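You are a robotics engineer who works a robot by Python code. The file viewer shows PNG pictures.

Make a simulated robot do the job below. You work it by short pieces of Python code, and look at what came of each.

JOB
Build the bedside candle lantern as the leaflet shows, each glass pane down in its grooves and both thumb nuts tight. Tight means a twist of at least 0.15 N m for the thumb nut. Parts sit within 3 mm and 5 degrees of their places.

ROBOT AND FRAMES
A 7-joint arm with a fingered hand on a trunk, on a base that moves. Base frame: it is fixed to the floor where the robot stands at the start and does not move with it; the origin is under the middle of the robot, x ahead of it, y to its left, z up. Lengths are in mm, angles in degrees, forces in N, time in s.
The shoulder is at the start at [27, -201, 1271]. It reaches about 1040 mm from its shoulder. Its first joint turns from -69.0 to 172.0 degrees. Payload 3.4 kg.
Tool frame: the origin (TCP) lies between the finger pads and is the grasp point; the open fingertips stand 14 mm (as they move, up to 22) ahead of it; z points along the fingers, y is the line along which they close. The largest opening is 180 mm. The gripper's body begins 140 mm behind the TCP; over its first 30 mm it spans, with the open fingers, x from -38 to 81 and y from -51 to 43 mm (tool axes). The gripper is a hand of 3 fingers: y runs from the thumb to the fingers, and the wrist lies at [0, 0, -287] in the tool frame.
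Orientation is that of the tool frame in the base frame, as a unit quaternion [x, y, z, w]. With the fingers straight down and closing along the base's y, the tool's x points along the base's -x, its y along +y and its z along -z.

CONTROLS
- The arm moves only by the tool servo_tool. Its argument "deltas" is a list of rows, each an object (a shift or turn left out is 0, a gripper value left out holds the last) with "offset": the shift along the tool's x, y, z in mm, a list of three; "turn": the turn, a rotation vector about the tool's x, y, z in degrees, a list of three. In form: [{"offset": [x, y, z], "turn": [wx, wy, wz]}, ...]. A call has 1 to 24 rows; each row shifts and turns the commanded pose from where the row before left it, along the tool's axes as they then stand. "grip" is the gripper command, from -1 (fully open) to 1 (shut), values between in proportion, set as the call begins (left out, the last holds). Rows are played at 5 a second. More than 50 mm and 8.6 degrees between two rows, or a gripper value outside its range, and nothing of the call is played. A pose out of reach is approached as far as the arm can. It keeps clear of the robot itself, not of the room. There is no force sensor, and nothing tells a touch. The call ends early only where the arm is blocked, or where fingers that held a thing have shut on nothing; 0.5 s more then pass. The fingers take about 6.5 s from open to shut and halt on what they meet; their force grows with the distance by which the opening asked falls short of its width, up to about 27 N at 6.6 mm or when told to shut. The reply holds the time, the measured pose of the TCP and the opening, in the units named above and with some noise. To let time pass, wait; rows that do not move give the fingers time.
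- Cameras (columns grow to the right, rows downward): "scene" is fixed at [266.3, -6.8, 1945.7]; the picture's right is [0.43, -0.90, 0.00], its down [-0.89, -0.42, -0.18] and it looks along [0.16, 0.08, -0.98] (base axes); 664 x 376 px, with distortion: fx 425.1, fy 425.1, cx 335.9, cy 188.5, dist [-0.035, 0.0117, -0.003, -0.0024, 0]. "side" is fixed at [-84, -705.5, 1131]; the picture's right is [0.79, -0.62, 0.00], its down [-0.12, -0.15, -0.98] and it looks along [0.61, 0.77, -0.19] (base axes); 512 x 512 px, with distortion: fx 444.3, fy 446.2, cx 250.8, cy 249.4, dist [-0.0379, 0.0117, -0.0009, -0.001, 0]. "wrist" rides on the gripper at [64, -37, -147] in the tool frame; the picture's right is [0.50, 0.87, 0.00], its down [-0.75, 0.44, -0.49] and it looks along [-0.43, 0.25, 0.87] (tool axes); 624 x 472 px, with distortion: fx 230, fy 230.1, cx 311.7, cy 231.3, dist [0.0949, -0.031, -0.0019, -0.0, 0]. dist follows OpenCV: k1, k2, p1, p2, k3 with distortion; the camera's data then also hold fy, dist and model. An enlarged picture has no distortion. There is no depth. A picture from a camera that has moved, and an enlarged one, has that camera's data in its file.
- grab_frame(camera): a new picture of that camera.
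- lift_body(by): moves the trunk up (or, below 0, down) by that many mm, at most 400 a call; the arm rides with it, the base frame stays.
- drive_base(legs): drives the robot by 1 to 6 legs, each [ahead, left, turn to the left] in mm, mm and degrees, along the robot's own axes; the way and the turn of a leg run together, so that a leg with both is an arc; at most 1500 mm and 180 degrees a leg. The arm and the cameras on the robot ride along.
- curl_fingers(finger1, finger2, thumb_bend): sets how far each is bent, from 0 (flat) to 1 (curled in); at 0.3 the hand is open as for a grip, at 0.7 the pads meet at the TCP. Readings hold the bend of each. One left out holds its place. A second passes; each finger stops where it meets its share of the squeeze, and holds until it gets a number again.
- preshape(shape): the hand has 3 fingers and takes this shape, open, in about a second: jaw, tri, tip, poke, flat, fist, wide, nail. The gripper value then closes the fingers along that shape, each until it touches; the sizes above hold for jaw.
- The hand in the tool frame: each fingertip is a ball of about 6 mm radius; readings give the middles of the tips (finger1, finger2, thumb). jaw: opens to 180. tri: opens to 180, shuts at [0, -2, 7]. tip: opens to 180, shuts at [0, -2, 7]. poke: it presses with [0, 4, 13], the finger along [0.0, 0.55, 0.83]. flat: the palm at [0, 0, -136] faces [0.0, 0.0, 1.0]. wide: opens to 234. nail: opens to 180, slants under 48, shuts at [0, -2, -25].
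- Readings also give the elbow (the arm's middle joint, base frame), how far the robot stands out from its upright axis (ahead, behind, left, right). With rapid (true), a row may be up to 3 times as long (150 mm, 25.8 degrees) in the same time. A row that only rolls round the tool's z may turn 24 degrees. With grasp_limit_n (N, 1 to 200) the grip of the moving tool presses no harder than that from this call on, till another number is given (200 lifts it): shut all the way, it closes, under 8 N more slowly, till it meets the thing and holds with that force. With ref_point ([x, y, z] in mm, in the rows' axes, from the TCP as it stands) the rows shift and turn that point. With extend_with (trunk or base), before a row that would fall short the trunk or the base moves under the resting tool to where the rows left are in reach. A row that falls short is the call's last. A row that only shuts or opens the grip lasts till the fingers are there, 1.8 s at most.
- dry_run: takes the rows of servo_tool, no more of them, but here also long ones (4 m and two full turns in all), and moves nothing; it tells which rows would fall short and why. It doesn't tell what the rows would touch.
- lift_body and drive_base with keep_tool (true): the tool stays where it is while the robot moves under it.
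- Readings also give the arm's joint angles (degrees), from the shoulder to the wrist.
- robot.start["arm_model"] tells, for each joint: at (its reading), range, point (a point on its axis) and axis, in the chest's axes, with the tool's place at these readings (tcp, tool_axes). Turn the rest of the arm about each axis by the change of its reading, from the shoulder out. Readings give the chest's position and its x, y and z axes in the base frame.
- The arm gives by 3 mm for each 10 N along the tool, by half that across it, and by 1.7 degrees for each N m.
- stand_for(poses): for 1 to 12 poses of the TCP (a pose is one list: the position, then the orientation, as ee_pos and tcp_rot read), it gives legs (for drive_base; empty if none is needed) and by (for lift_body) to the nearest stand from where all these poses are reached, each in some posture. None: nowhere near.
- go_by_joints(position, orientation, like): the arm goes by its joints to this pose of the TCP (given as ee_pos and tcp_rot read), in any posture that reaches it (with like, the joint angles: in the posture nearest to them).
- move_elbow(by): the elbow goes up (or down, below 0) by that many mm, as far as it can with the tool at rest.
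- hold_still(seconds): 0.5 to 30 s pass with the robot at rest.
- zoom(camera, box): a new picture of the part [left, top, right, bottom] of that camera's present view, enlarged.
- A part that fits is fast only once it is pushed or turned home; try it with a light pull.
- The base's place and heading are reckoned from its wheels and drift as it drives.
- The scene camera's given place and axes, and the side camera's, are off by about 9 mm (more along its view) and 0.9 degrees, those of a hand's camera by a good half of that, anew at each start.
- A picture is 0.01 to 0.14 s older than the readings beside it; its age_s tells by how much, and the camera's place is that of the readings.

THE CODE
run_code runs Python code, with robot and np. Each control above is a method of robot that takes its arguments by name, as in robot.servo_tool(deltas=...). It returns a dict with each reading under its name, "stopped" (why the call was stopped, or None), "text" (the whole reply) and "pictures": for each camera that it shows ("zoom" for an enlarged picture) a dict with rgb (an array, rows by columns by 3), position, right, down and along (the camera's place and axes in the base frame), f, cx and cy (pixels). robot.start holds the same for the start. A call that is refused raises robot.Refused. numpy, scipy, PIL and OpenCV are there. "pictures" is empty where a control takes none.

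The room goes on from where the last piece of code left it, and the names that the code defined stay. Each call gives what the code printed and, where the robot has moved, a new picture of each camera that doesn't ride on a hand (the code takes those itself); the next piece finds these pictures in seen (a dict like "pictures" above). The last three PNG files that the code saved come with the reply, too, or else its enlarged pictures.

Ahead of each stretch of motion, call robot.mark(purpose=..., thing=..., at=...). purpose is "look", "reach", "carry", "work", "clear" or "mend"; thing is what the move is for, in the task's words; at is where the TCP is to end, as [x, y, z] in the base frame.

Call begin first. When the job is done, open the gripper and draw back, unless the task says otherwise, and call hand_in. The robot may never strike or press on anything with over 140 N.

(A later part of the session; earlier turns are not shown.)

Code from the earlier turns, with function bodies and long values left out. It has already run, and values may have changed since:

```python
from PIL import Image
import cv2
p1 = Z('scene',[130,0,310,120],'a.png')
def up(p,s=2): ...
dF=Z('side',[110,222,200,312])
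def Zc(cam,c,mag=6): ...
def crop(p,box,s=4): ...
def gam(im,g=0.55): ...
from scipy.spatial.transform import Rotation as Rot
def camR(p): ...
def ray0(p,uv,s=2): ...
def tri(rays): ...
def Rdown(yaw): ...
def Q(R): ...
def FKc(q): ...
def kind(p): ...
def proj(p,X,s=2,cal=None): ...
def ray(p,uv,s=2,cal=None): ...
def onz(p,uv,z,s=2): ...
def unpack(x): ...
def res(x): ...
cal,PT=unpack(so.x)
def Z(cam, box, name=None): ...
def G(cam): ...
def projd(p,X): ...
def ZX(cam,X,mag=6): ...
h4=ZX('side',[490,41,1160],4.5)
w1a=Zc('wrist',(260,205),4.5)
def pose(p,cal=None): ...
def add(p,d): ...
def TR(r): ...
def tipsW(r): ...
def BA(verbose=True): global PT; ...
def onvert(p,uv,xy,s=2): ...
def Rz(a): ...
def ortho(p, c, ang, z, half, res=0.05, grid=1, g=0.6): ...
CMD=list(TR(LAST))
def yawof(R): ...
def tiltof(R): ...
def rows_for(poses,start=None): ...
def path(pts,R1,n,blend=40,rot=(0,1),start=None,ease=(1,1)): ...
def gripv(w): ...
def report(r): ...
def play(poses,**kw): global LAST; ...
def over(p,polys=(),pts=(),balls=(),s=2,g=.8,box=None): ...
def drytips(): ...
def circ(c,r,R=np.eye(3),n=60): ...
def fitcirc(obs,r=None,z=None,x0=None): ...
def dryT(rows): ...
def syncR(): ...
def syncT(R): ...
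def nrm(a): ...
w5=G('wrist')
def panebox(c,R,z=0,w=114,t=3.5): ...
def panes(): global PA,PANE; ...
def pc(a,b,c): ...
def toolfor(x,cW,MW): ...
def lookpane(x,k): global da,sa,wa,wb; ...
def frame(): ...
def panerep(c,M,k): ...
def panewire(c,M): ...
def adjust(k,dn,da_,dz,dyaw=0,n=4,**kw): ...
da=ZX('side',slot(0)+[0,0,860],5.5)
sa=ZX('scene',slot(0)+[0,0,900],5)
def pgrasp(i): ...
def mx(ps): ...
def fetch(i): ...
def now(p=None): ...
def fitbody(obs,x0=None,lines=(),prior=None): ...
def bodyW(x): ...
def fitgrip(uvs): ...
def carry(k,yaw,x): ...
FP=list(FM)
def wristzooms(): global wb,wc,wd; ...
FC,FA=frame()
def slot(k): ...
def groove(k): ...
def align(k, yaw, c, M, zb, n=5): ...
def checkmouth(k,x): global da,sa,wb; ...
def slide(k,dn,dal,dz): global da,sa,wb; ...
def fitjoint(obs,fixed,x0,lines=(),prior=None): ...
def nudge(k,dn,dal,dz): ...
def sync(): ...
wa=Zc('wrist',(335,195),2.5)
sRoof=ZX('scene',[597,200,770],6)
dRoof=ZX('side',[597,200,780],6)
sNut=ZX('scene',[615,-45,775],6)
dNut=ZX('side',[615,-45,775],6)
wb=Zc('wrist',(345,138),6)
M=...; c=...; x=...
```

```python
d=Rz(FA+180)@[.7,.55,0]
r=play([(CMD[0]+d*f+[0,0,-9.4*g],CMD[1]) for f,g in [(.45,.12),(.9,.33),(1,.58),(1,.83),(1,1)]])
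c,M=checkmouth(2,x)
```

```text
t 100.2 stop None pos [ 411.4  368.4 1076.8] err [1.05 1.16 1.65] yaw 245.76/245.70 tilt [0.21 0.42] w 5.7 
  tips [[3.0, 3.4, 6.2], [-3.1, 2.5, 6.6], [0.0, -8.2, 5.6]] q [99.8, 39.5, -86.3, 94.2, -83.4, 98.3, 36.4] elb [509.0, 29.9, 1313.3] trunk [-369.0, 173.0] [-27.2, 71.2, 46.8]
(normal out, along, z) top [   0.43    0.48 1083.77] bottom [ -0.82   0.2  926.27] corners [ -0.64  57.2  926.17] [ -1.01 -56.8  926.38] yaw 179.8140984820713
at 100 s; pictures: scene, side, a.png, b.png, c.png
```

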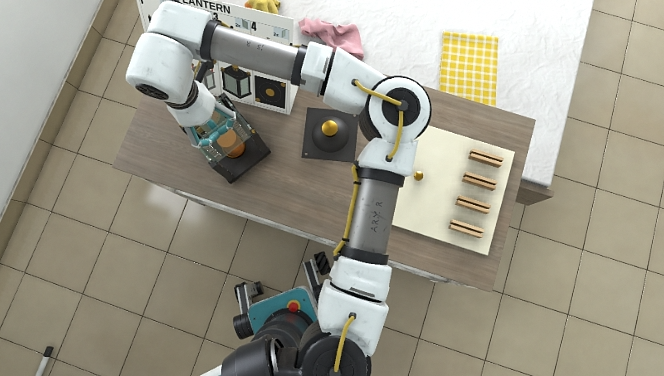

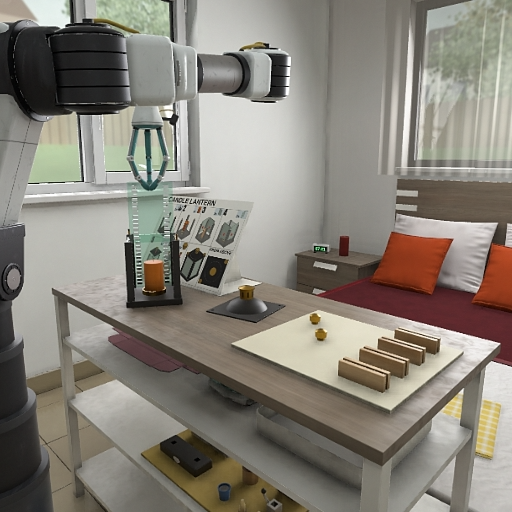

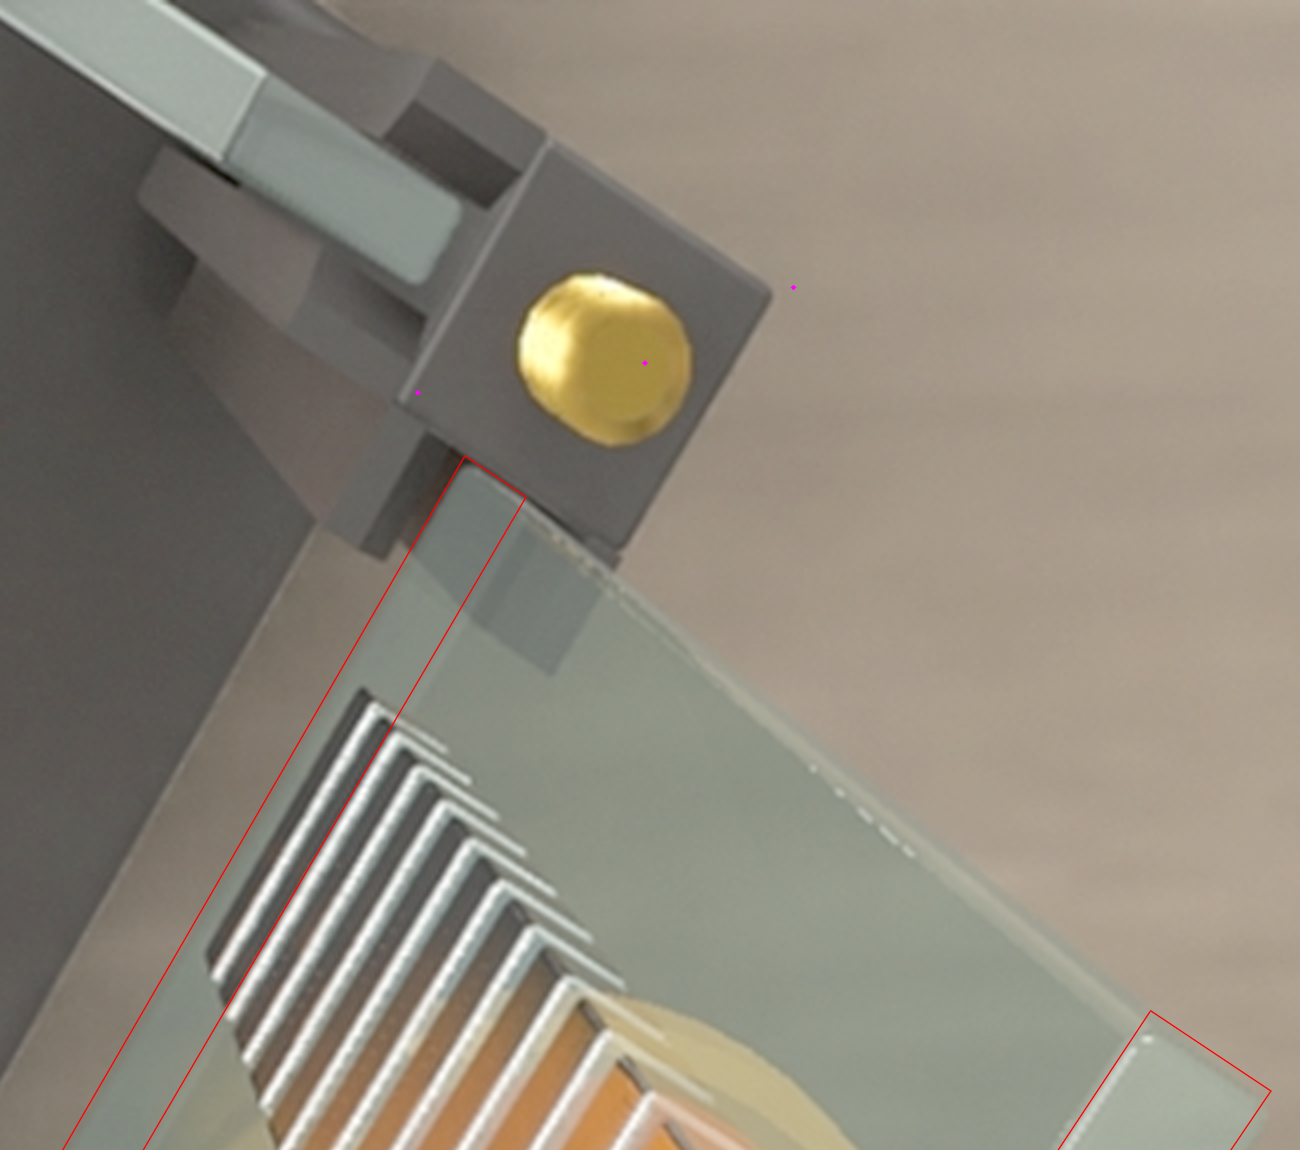

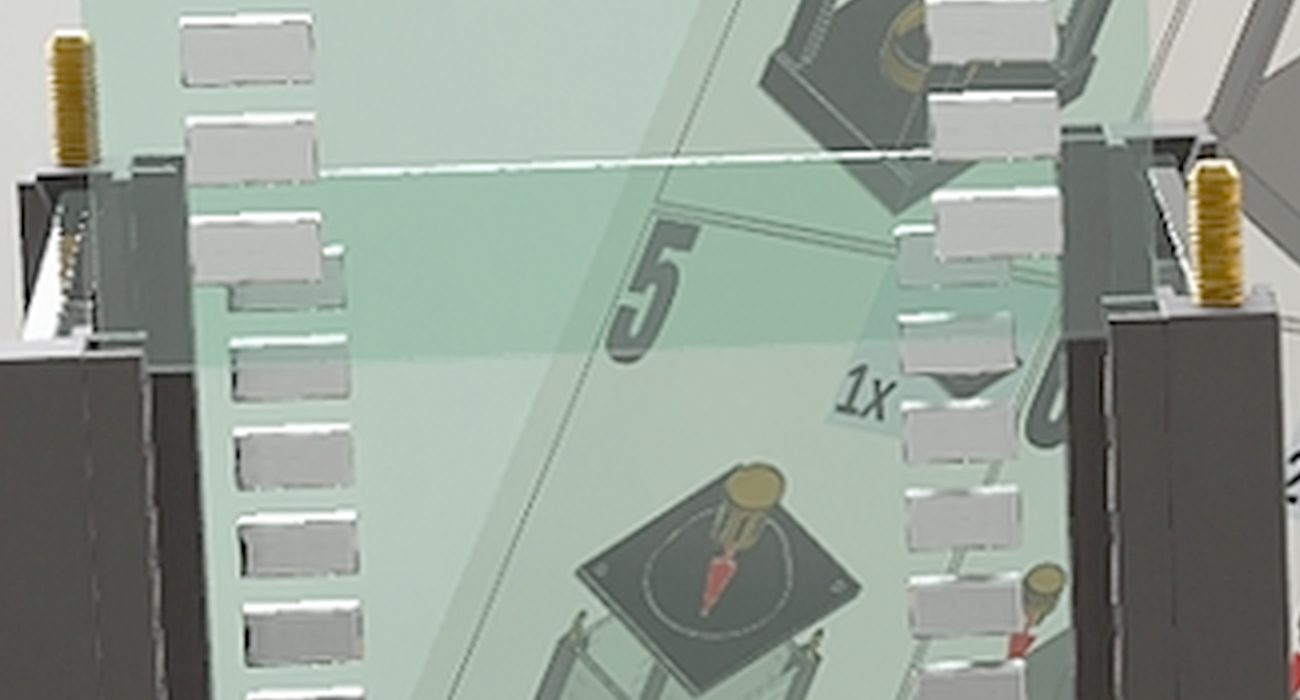

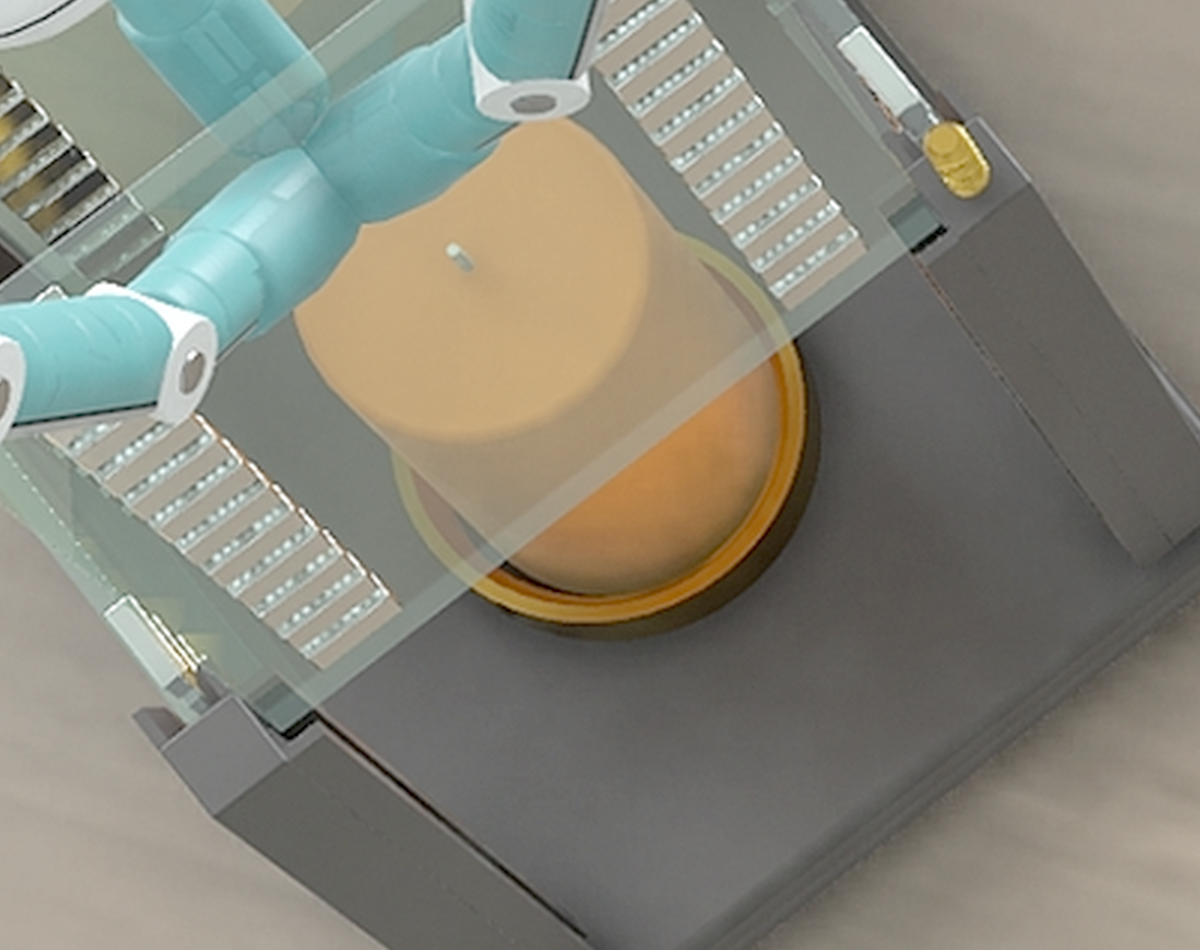

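```python
slide(2,-.6,-.7,769.9-926.7)
h1_,h2_=onz(sRoof,(953,168),PT['hole1'][2]),onz(sRoof,(370.5,630),PT['hole1'][2]);RC=(h1_+h2_)/2;d=h2_-h1_;RA=np.degrees(np.arctan2(d[1],d[0]))
print(RC,RA,np.linalg.norm(d),(PT['hole1']+PT['hole2'])/2,'hole dia',np.linalg.norm(onz(w1a,(479.5,543),754)-onz(w1a,(513,543),754)),np.linalg.norm(PT['studA']-PT['studB']))
for nm,uv in [('top',(510,350)),('capL',(411,381)),('capL2',(411,393)),('capR',(610,383)),('neckL',(432,500)),('neckR',(590,498)),('domeL',(264,632)),('domeR',(757,622)),('dome2',(325,540)),('ventL',(427,450))]:
    X=onvert(dRoof,uv,RC);print(nm,round(X[2],1),round(np.linalg.norm((X-RC)[:2]),1))
```

```text
t 103.9 stop None pos [409.1 367.5 918.1] err [-0.87 -0.58 -0.25] yaw 245.76/245.70 tilt [0.3  0.29] w 5.7 
  tips [[3.0, 3.4, 6.2], [-3.1, 2.5, 6.6], [0.0, -8.2, 5.6]] q [87.8, 39.9, -92.6, 95.6, -94.0, 85.3, 37.0] elb [512.8, 27.7, 1241.0] trunk [-369.0, 173.0] [-27.1, 71.2, 46.8]
[597.05 200.62 753.7 ] 155.30148043429128 182.74013110744835 [597.43 200.87 753.69] hole dia 8.729284664636104 182.45597151537675
top 816.8 0.2
capL 809.9 22.0
capL2 807.2 22.0
capR 809.4 21.9
neckL 782.5 17.5
neckR 782.9 17.6
domeL 752.7 55.0
domeR 754.8 54.8
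dome2 773.7 41.3
ventL 794.0 18.6
at 104 s; pictures: scene, side, a.png, b.png, c.png
```

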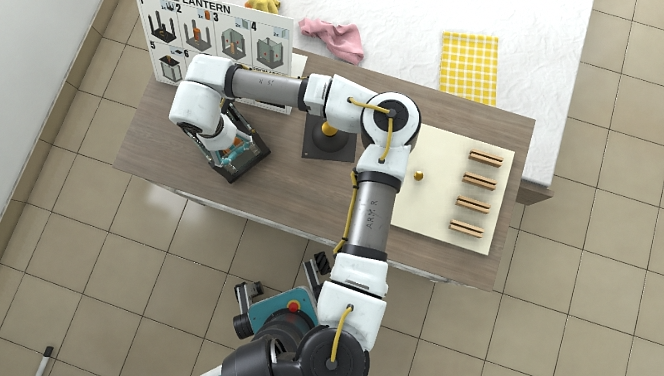

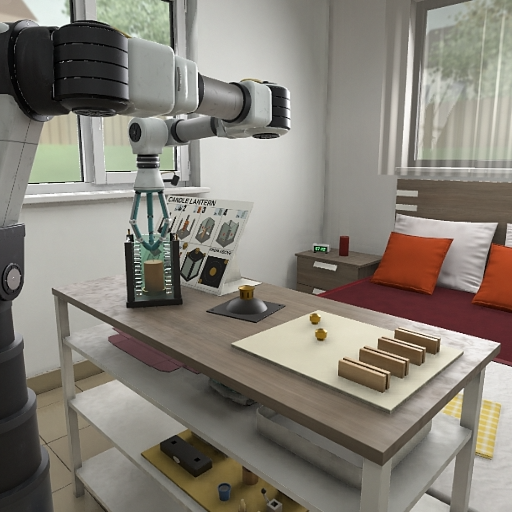

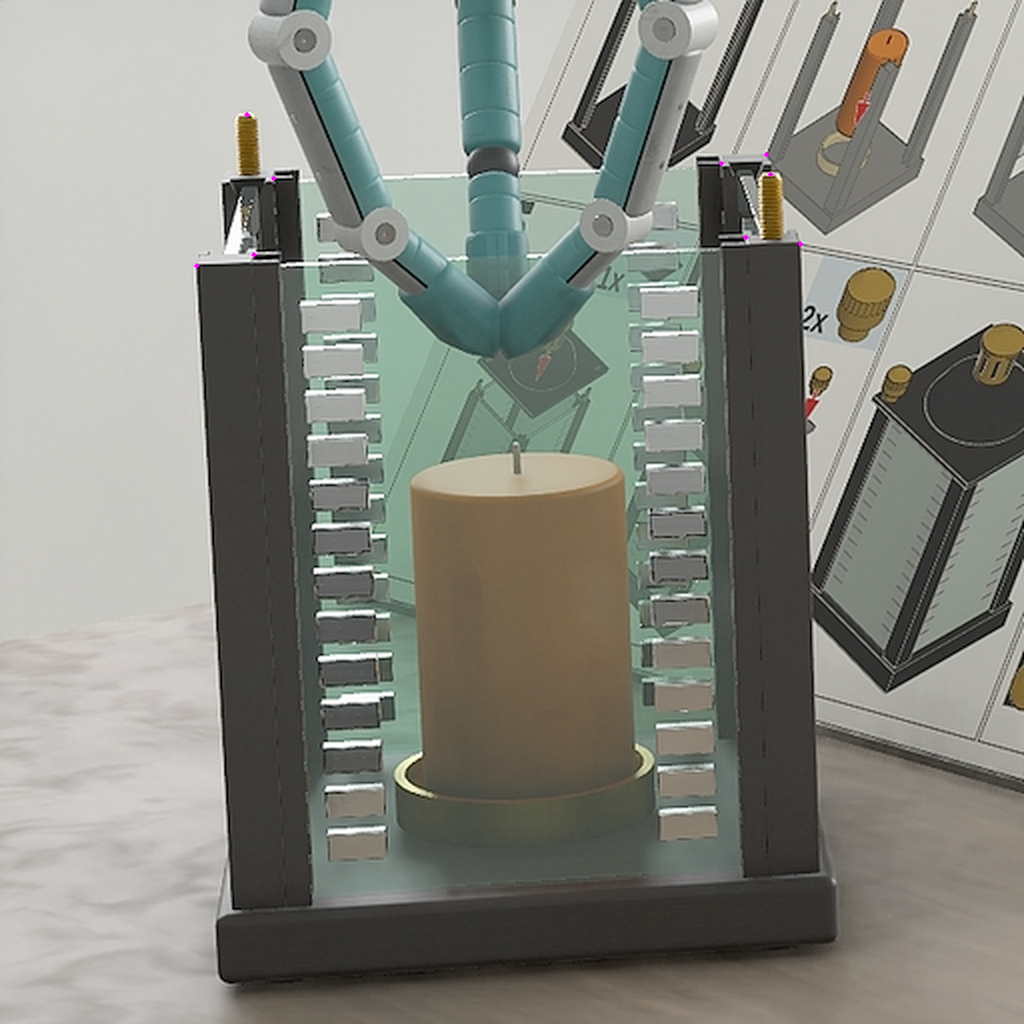

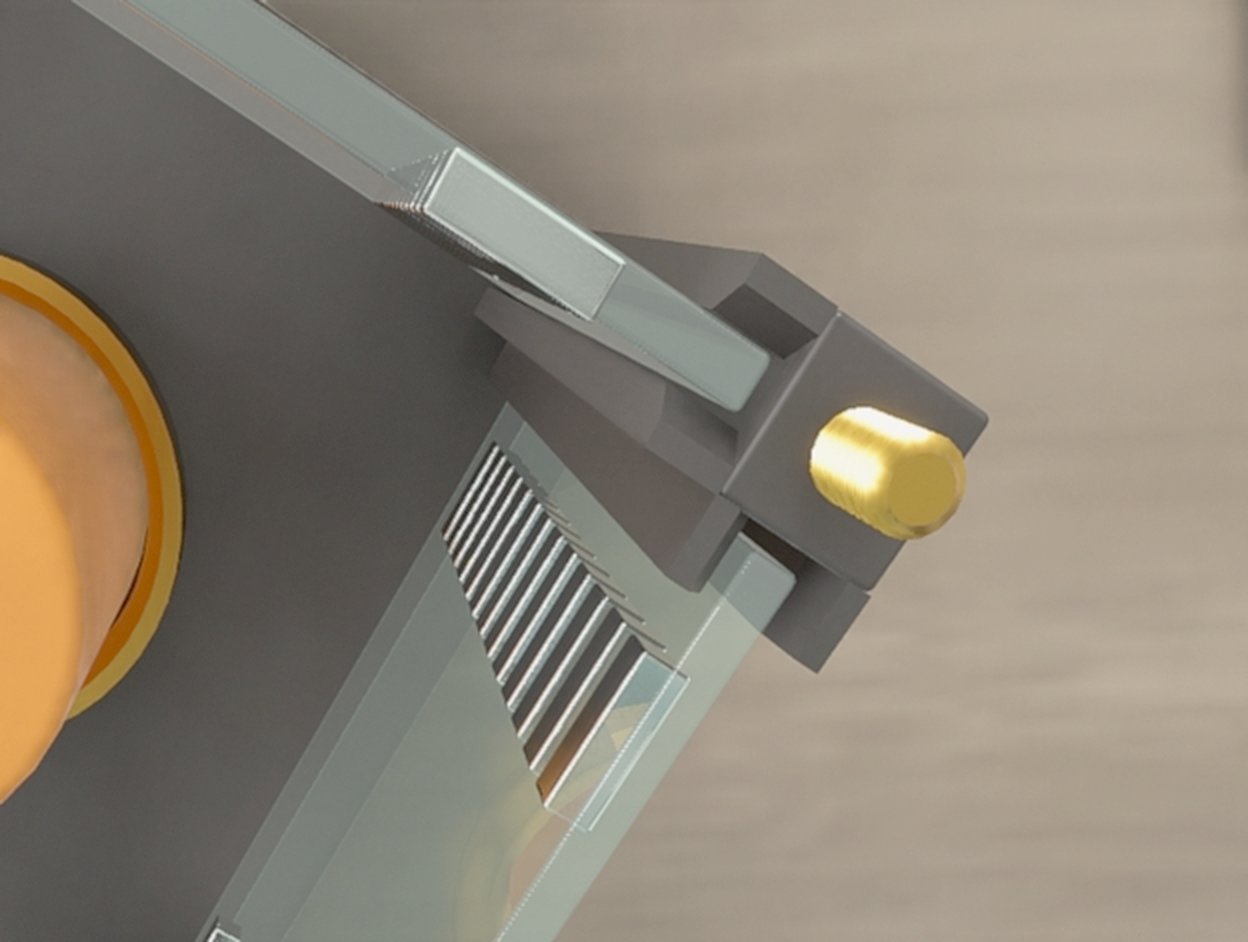

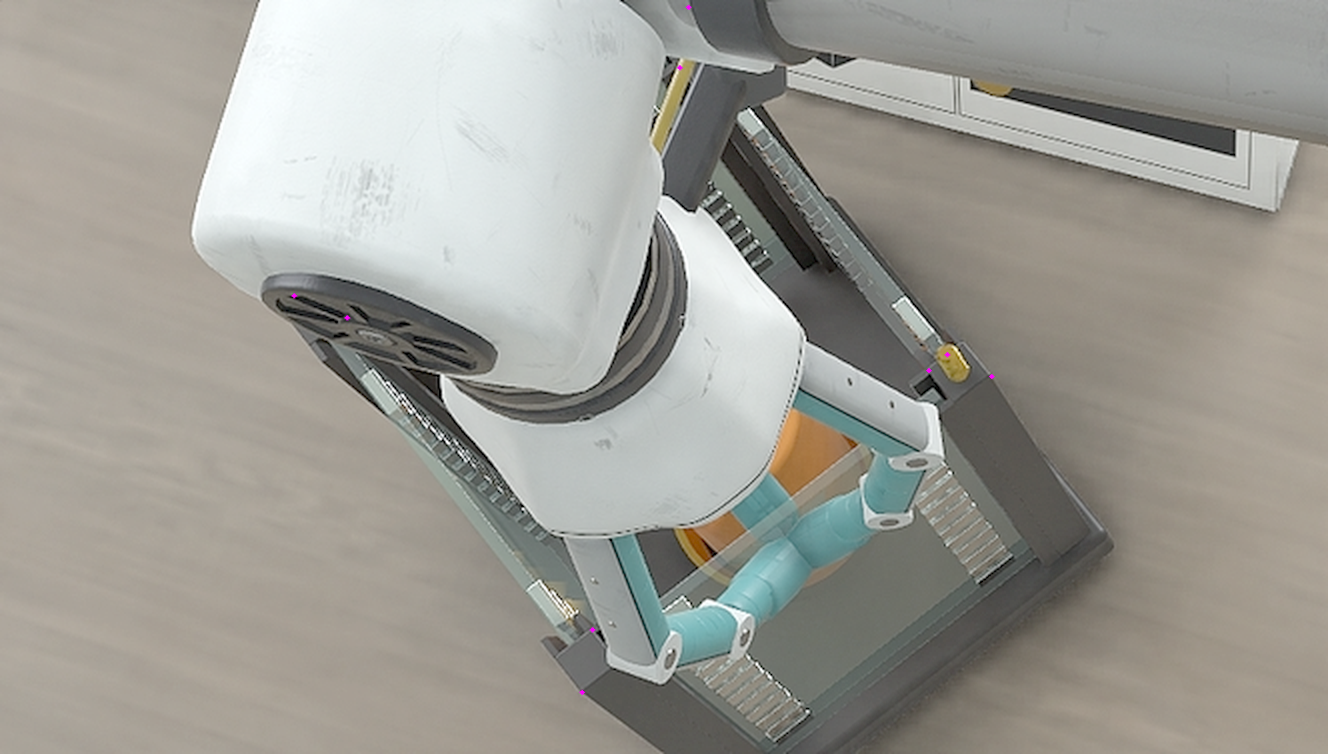

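```python
im=np.array(up(w5));T,R=now(w5)
for yaw in range(150,330,15):
    Rp=Rdown(yaw)
    for s in (1,-1):
        Xt=Rp.T@(s*91.3*nrm(RA))+[0,0,45];uv=projd(w5,T+R@Xt)*2
        cv2.circle(im,(int(uv[0]),int(uv[1])),9,(255,0,0),1);cv2.putText(im,str(yaw),(int(uv[0])+8,int(uv[1])),0,.5,(255,0,0),1)
Image.fromarray(im).save('a.png')
over(sNut,g=.9).save('b.png');over(dNut,g=.9,s=4,box=(700,600,1400,1400)).save('c.png')
```

```text
at 104 s; pictures: a.png, b.png, c.png
```

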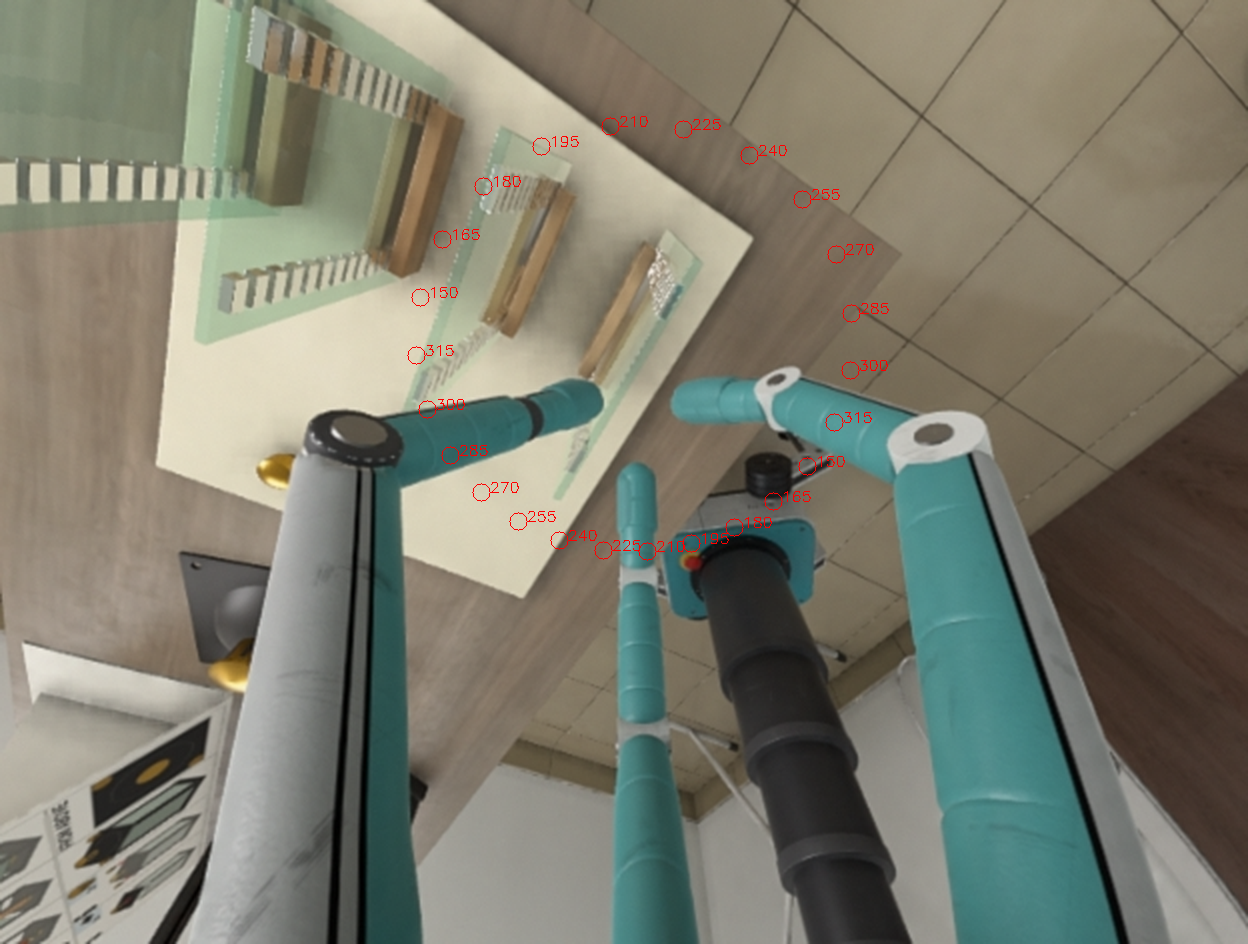

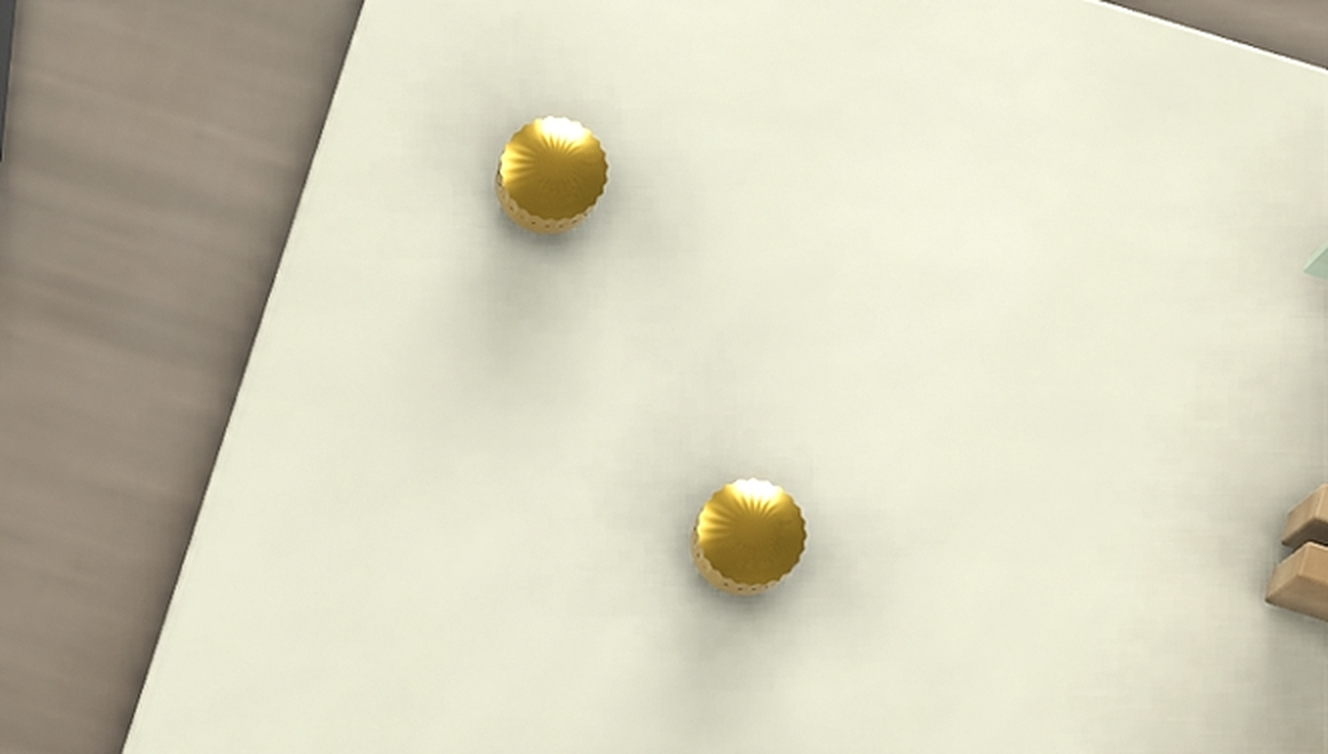

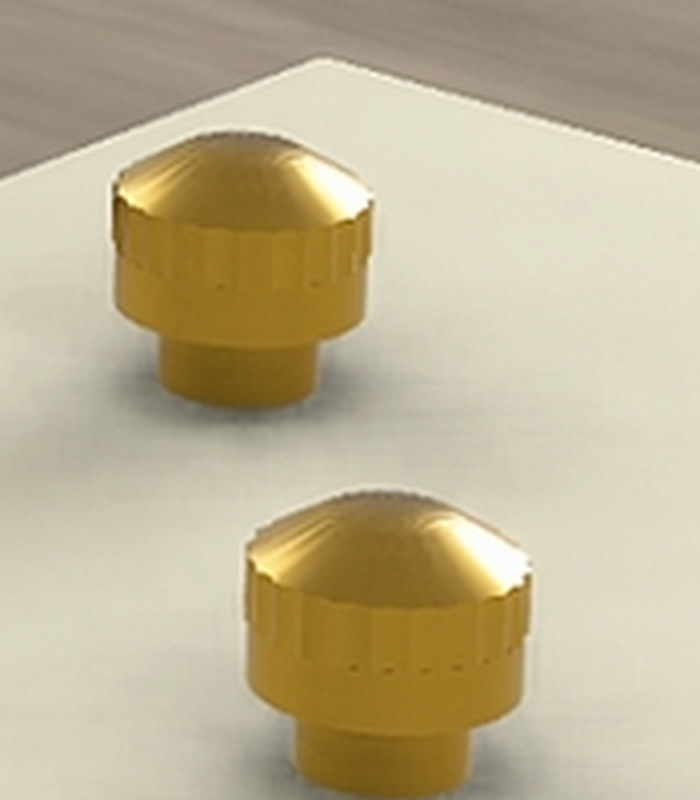

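```python
sync()
RC=(RC+(PT['hole1']+PT['hole2'])/2)/2
robot.mark(purpose='clear',thing='glass pane',at=(CMD[0]+[0,0,50]).tolist())
r=play([tuple(CMD)],grip=gripv(22))
g=np.r_[RC[:2],799]-.5*nrm(255)
robot.mark(purpose='reach',thing='roof',at=g.tolist())
ps=path([np.r_[CMD[0][:2],995],np.r_[g[:2],985],g],Rdown(255),18,blend=[38,90],rot=(.1,.85),ease=(.7,1.2));print(mx(ps))
t=robot.dry_run(deltas=rows_for(ps))['text'];assert t.startswith('every'),t
r=play(ps,grip=gripv(58))
wa=Zc('wrist',(325,180),2.3);over(wa,pts=[PT['hole1'],PT['hole2']],g=.7).save('a.png')
da=ZX('side',[597,200,800],6);over(da,g=.7).save('b.png')
sa=ZX('scene',FC+[0,0,890],4.5);over(sa,pts=[PT[k] for k in FP],g=.6).save('c.png')
```

```text
sync [ 0.28  0.21 -0.06] -0.02 [0.01 0.01]
t 105.5 stop None pos [409.  368.  918.9] err [-1.11 -0.19  0.58] yaw 245.76/245.67 tilt [0.21 0.42] w 21.4 
  tips [[14.6, 8.9, 6.9], [-15.0, 8.7, 7.6], [0.1, -16.1, 7.2]] q [87.8, 39.9, -92.7, 95.6, -93.9, 85.1, 37.0] elb [512.6, 29.3, 1238.1] trunk [-369.0, 173.0] [-27.2, 71.2, 46.8]
(np.float64(33.9), np.float64(1.3))
t 109.6 stop None pos [597.2 199.9 798.2] err [-0.17 -1.33 -0.8 ] yaw 255.07/255.00 tilt [-0.1   0.13] w 57.2 
  tips [[30.9, 18.3, 7.3], [-29.1, 18.6, 7.2], [-0.9, -35.5, 7.7]] q [77.3, 62.4, -95.8, 84.6, -95.3, 71.0, -4.8] elb [505.1, -123.9, 1209.7] trunk [-369.0, 173.0] [-27.1, 71.2, 46.8]
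at 110 s; pictures: scene, side, a.png, b.png, c.png
```

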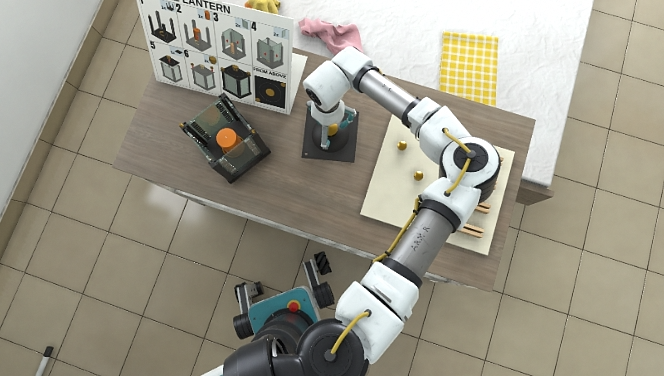

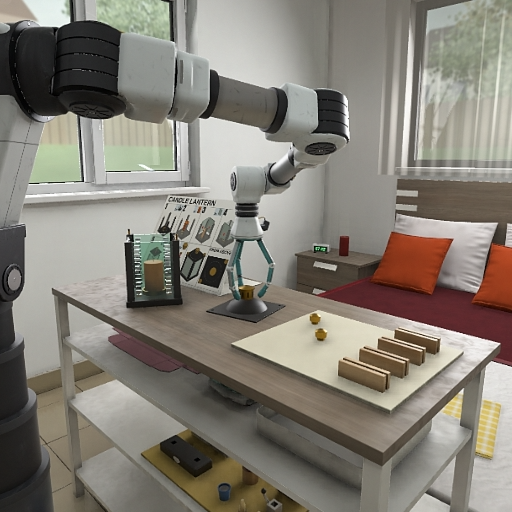

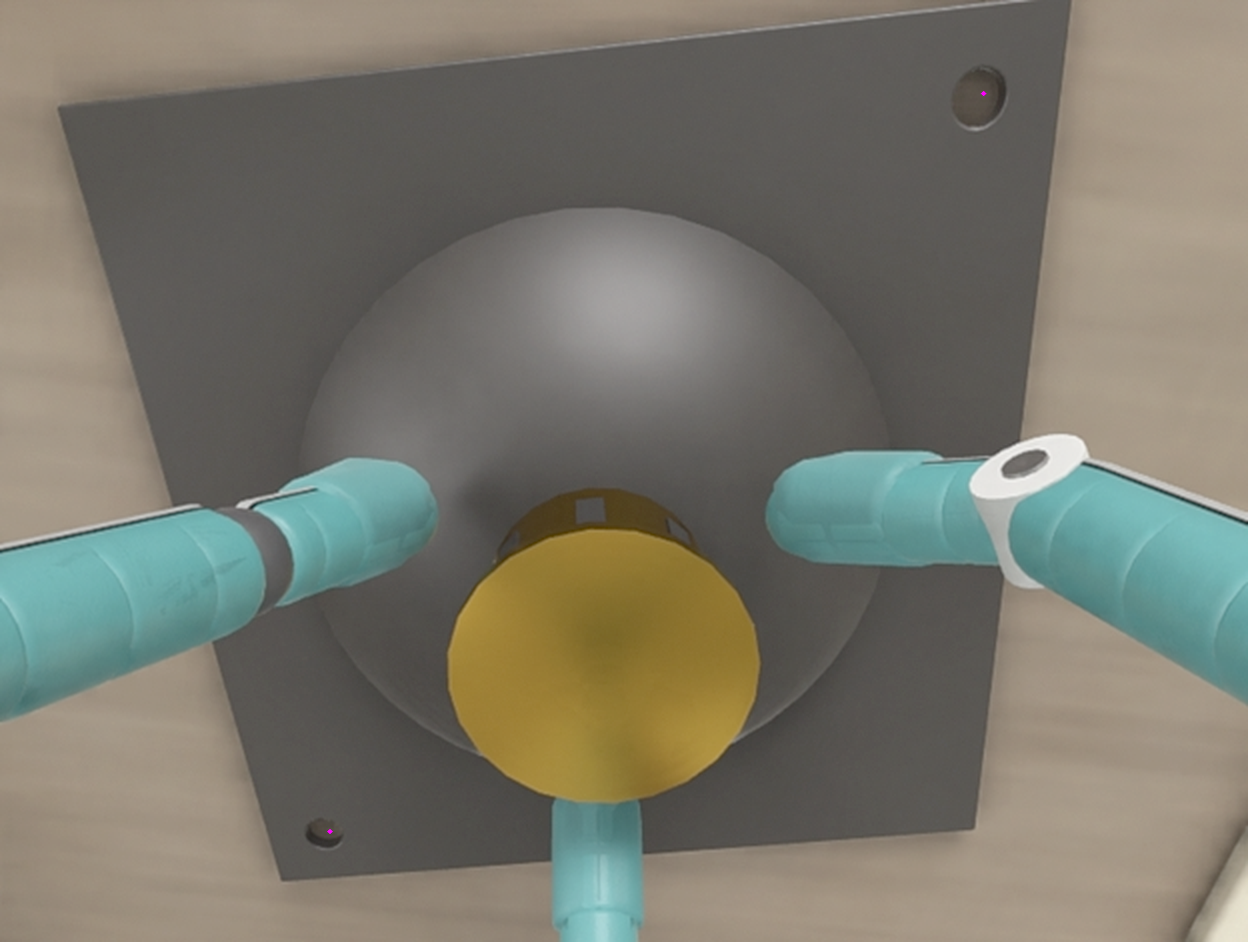

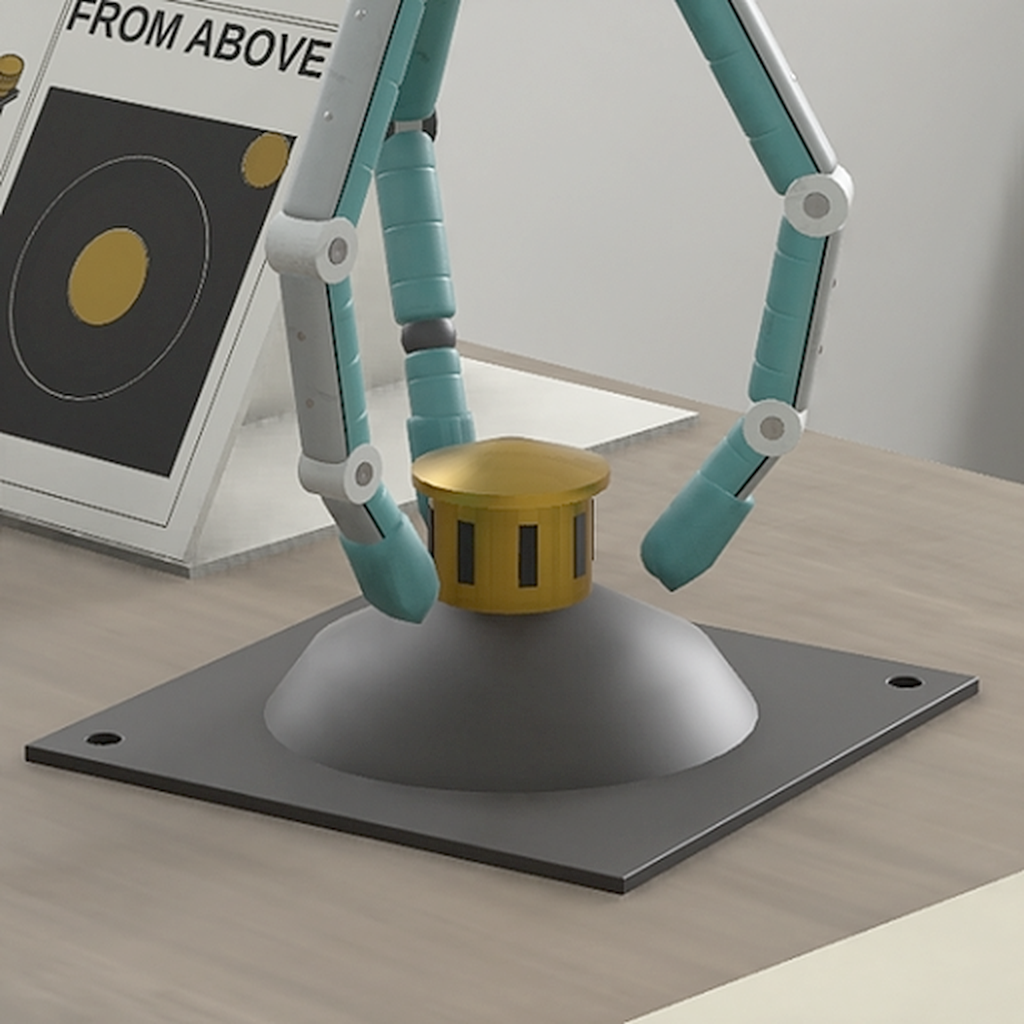

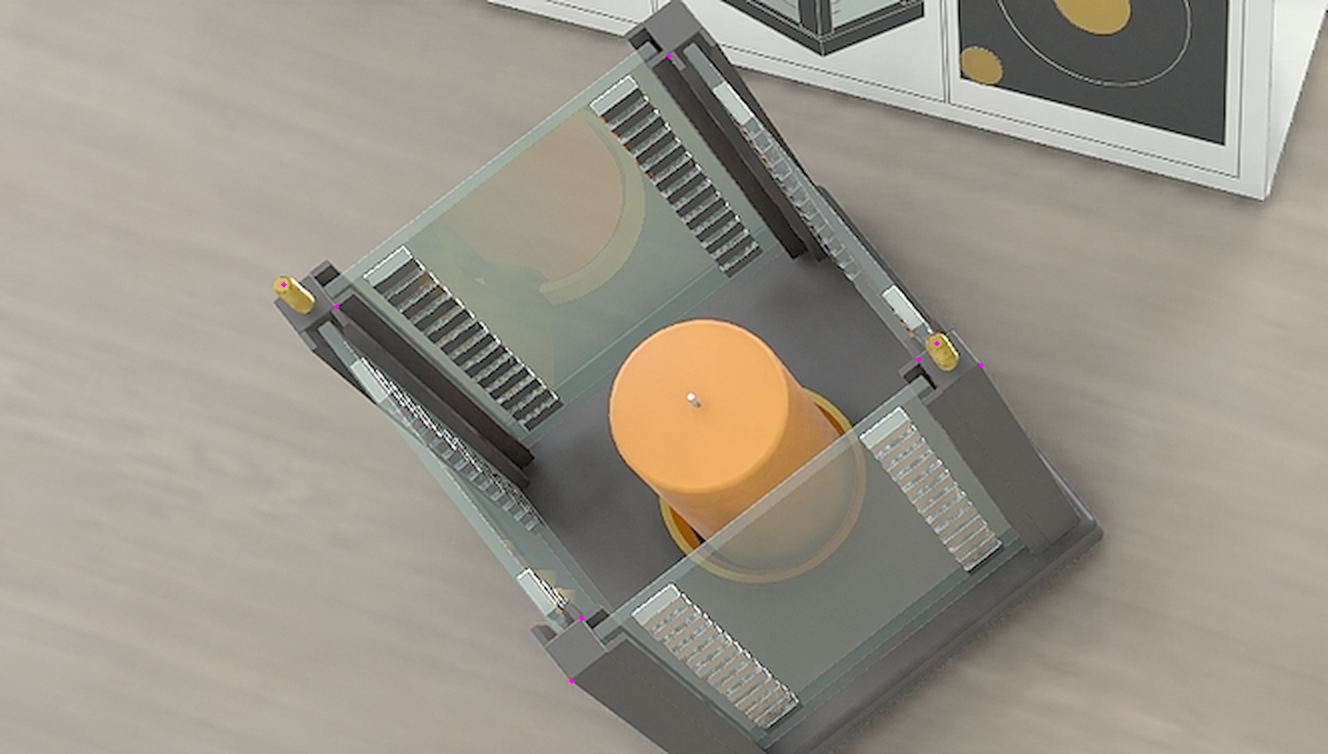

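```python
r=play([tuple(CMD)],grip=1,grasp_limit_n=18)
wa=Zc('wrist',(325,178),2.2);over(wa,pts=[PT['hole1'],PT['hole2']],g=.7).save('a.png')
da=ZX('side',[597,200,800],6);over(da,g=.7).save('b.png')
```

```text
t 111.9 stop None pos [597.3 199.9 797.8] err [-0.07 -1.33 -1.2 ] yaw 255.07/255.00 tilt [-0.1   0.13] w 32.0 
  tips [[18.9, 11.7, 7.5], [-17.8, 11.6, 7.0], [0.5, -20.7, 5.8]] q [77.3, 62.4, -95.8, 84.6, -95.3, 71.0, -4.8] elb [505.1, -123.9, 1209.7] trunk [-369.0, 173.0] [-27.1, 71.2, 46.8]
at 112 s; pictures: scene, side, a.png, b.png
```

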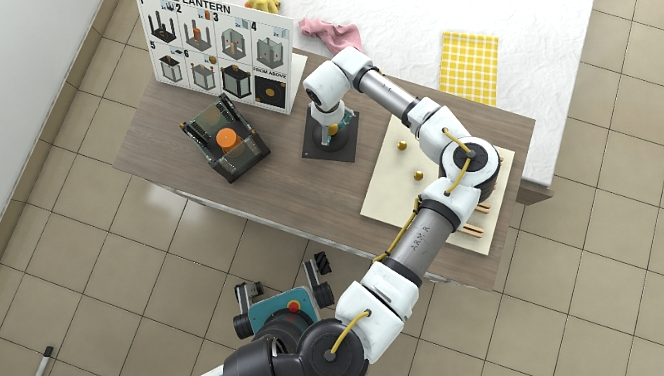

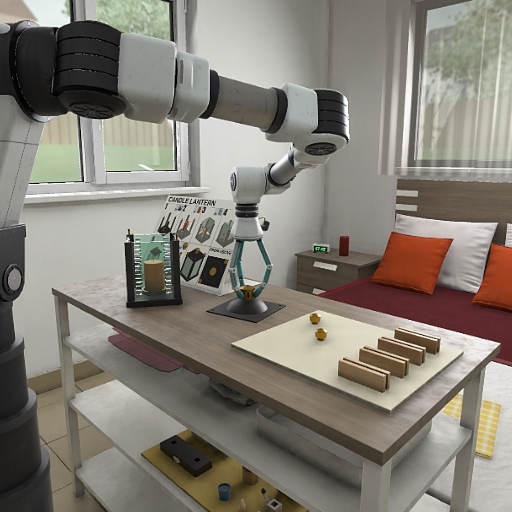

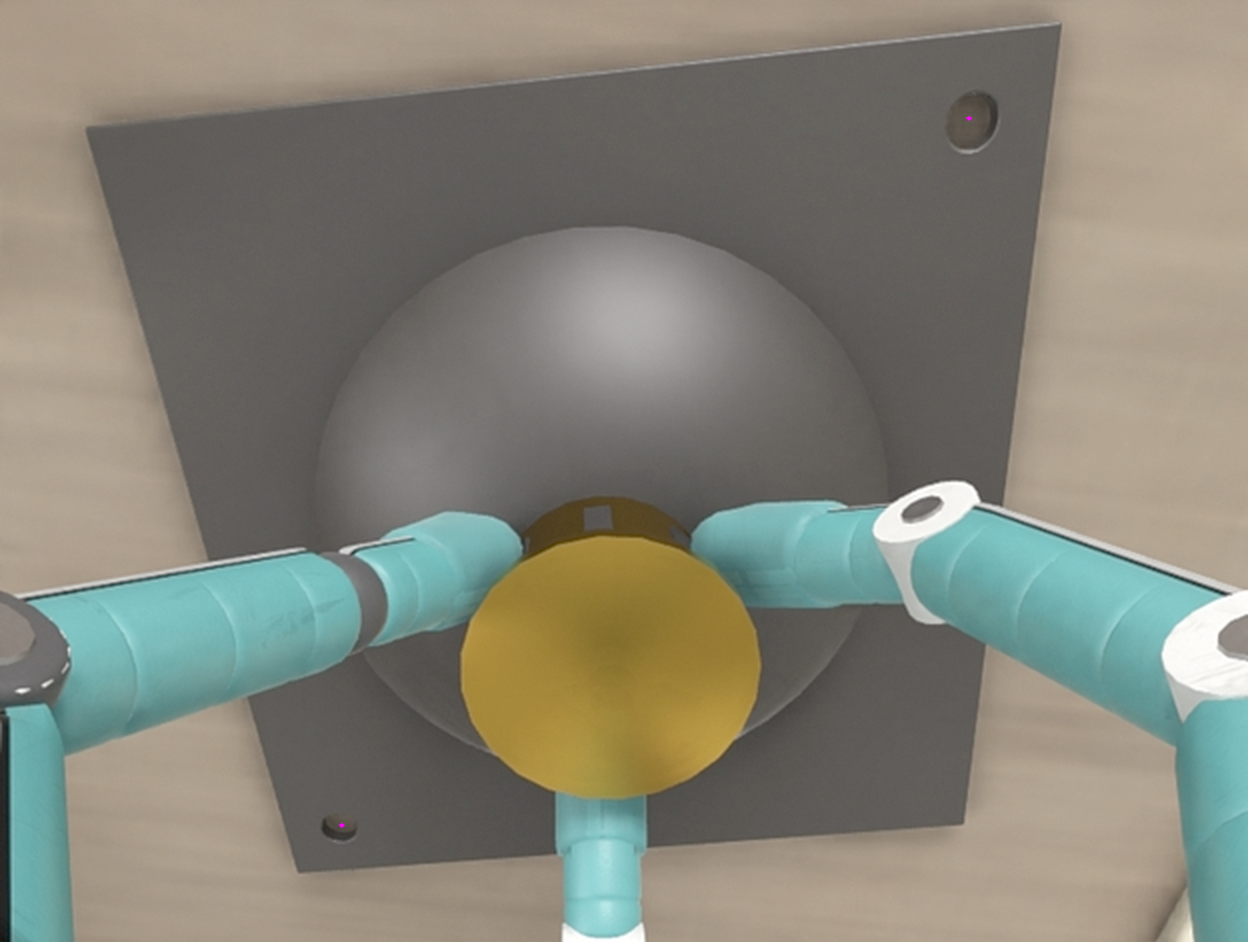

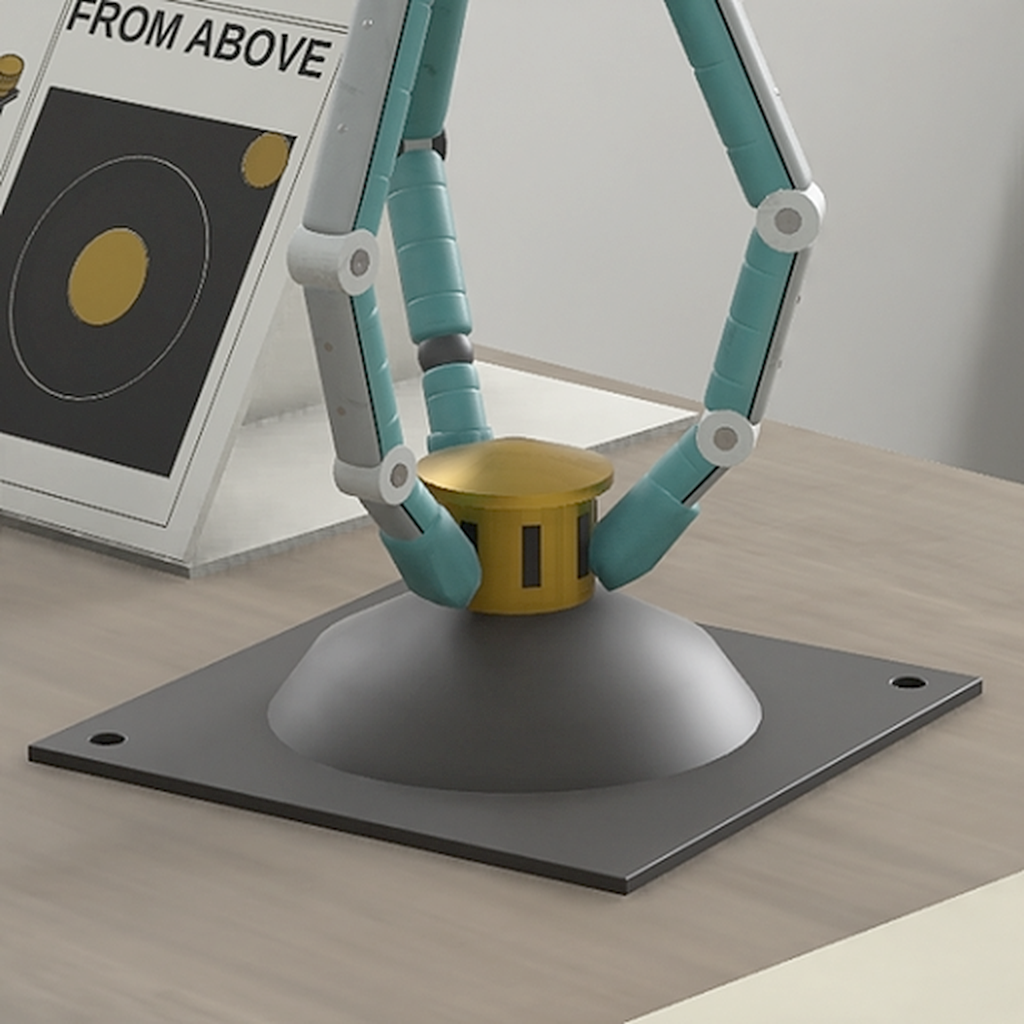

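```python
RD=np.linalg.norm(PT['roof2']-PT['roof3'])/2;print(RD,np.linalg.norm(PT['roof1']-PT['roof4'])/2)
RP={'hN':[91.25,0,0],'hF':[-91.25,0,0],'cN':[RD,0,0],'cF':[-RD,0,0],'cL':[0,-RD,0],'cR':[0,RD,0]}
xr,c,M=fitbody([(wa,RP['hN'],(972,121.5)),(wa,RP['hF'],(339,827)),(wa,RP['cN'],(1062,22)),(wa,RP['cF'],(298,873)),(wa,RP['cL'],(86,126)),(wa,RP['cR'],(965,824))],x0=np.array([0,0,45,0,0,10.]))
print(c,yawof(M),tiltof(M))
LB=onz(dRoof,(188,487),751);LT=tri([ray(h4,(548,982)),ray(dict(p1,cam='scene',view='v0'),(561,66),1)])[0];LB2=onz(dF,(312,572),751);print(LB,LT,LB2)
RY=FA+45-90+180  # yaw of the roof's y axis when its -x hole is over stud A
RY=(FA+45+180+270)%360
print(RY,Rdown(RY)@RP['hF']+FC,PT['studA'])
Tt,Rt=toolfor(xr,FC+[0,0,946+3+7],Rdown(RY));print(Tt,yawof(Rt),tiltof(Rt))
ps=path([CMD[0]+[-10,0,230],Tt+[0,0,32],Tt],Rt,19,blend=[80,16],rot=(.2,.9));print(mx(ps))
ln=np.cross(LT-LB,LB2-LB);ln/=np.linalg.norm(ln)
LP=np.array([LB+a*(LT-LB)+b*(LB2-LB) for a in np.linspace(0,1,40) for b in np.linspace(0,1,60)])
for T,R in ps:
    cc=T+R@xr[:3];MM=R@Rot.from_rotvec(xr[3:],degrees=True).as_matrix();cs=[cc+MM@RP[k] for k in ['cN','cL','cF','cR','cN']]
    E=np.array([cs[i]+t*(cs[i+1]-cs[i]) for i in range(4) for t in np.linspace(0,1,10)])
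    print(cc.round(),'leaflet',np.linalg.norm(E[:,None]-LP[None],axis=2).min().round(),'studB xy',np.linalg.norm(E[:,:2]-PT['studB'][:2],axis=1).min().round())
```

```text
108.45468463280251 108.56523435874304
in tool [ 1.47  0.56 44.29 -0.03  0.09  9.94] sd [0.11 0.12 0.19 0.2  0.19 0.06] res [ 1.  -0.9  0.   0.3 -0.5 -0.1  0.1 -0.1  0.3  0.5 -1.2  0.4] now-cmd [-1.2   0.52  0.2 ]
[597.35 200.81 754.9 ] 244.9497620336947 [-0.04 -0.08]
[600.96 336.98 751.  ] [ 744.74  361.46 1014.24] [525.42 751.46 751.  ]
200.2268098685489 [407.49 515.1    0.  ] [407.63 515.09 945.94]
[ 438.78  430.96 1000.3 ] 210.16379959353384 [-0.01  0.09]
(np.float64(35.1), np.float64(6.7))
[599. 200. 757.] leaflet 50.0 studB xy 102.0
[598. 200. 768.] leaflet 49.0 studB xy 102.0
[597. 200. 788.] leaflet 47.0 studB xy 102.0
[596. 200. 815.] leaflet 45.0 studB xy 101.0
[595. 200. 847.] leaflet 48.0 studB xy 101.0
[593. 200. 882.] leaflet 57.0 studB xy 100.0
[591. 201. 917.] leaflet 69.0 studB xy 95.0
[585. 208. 951.] leaflet 79.0 studB xy 79.0
[571. 228. 975.] leaflet 85.0 studB xy 50.0
[552. 256. 985.] leaflet 90.0 studB xy 12.0
[533. 285. 986.] leaflet 96.0 studB xy 10.0
[514. 315. 986.] leaflet 104.0 studB xy 29.0
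[494. 344. 987.] leaflet 113.0 studB xy 54.0
[475. 373. 987.] leaflet 124.0 studB xy 48.0
[458. 401. 988.] leaflet 135.0 studB xy 31.0
[443. 423. 986.] leaflet 143.0 studB xy 16.0
[439. 429. 969.] leaflet 137.0 studB xy 13.0
[439. 429. 959.] leaflet 132.0 studB xy 13.0
[439. 429. 956.] leaflet 131.0 studB xy 13.0
at 112 s; pictures: none, as the robot has not moved
```

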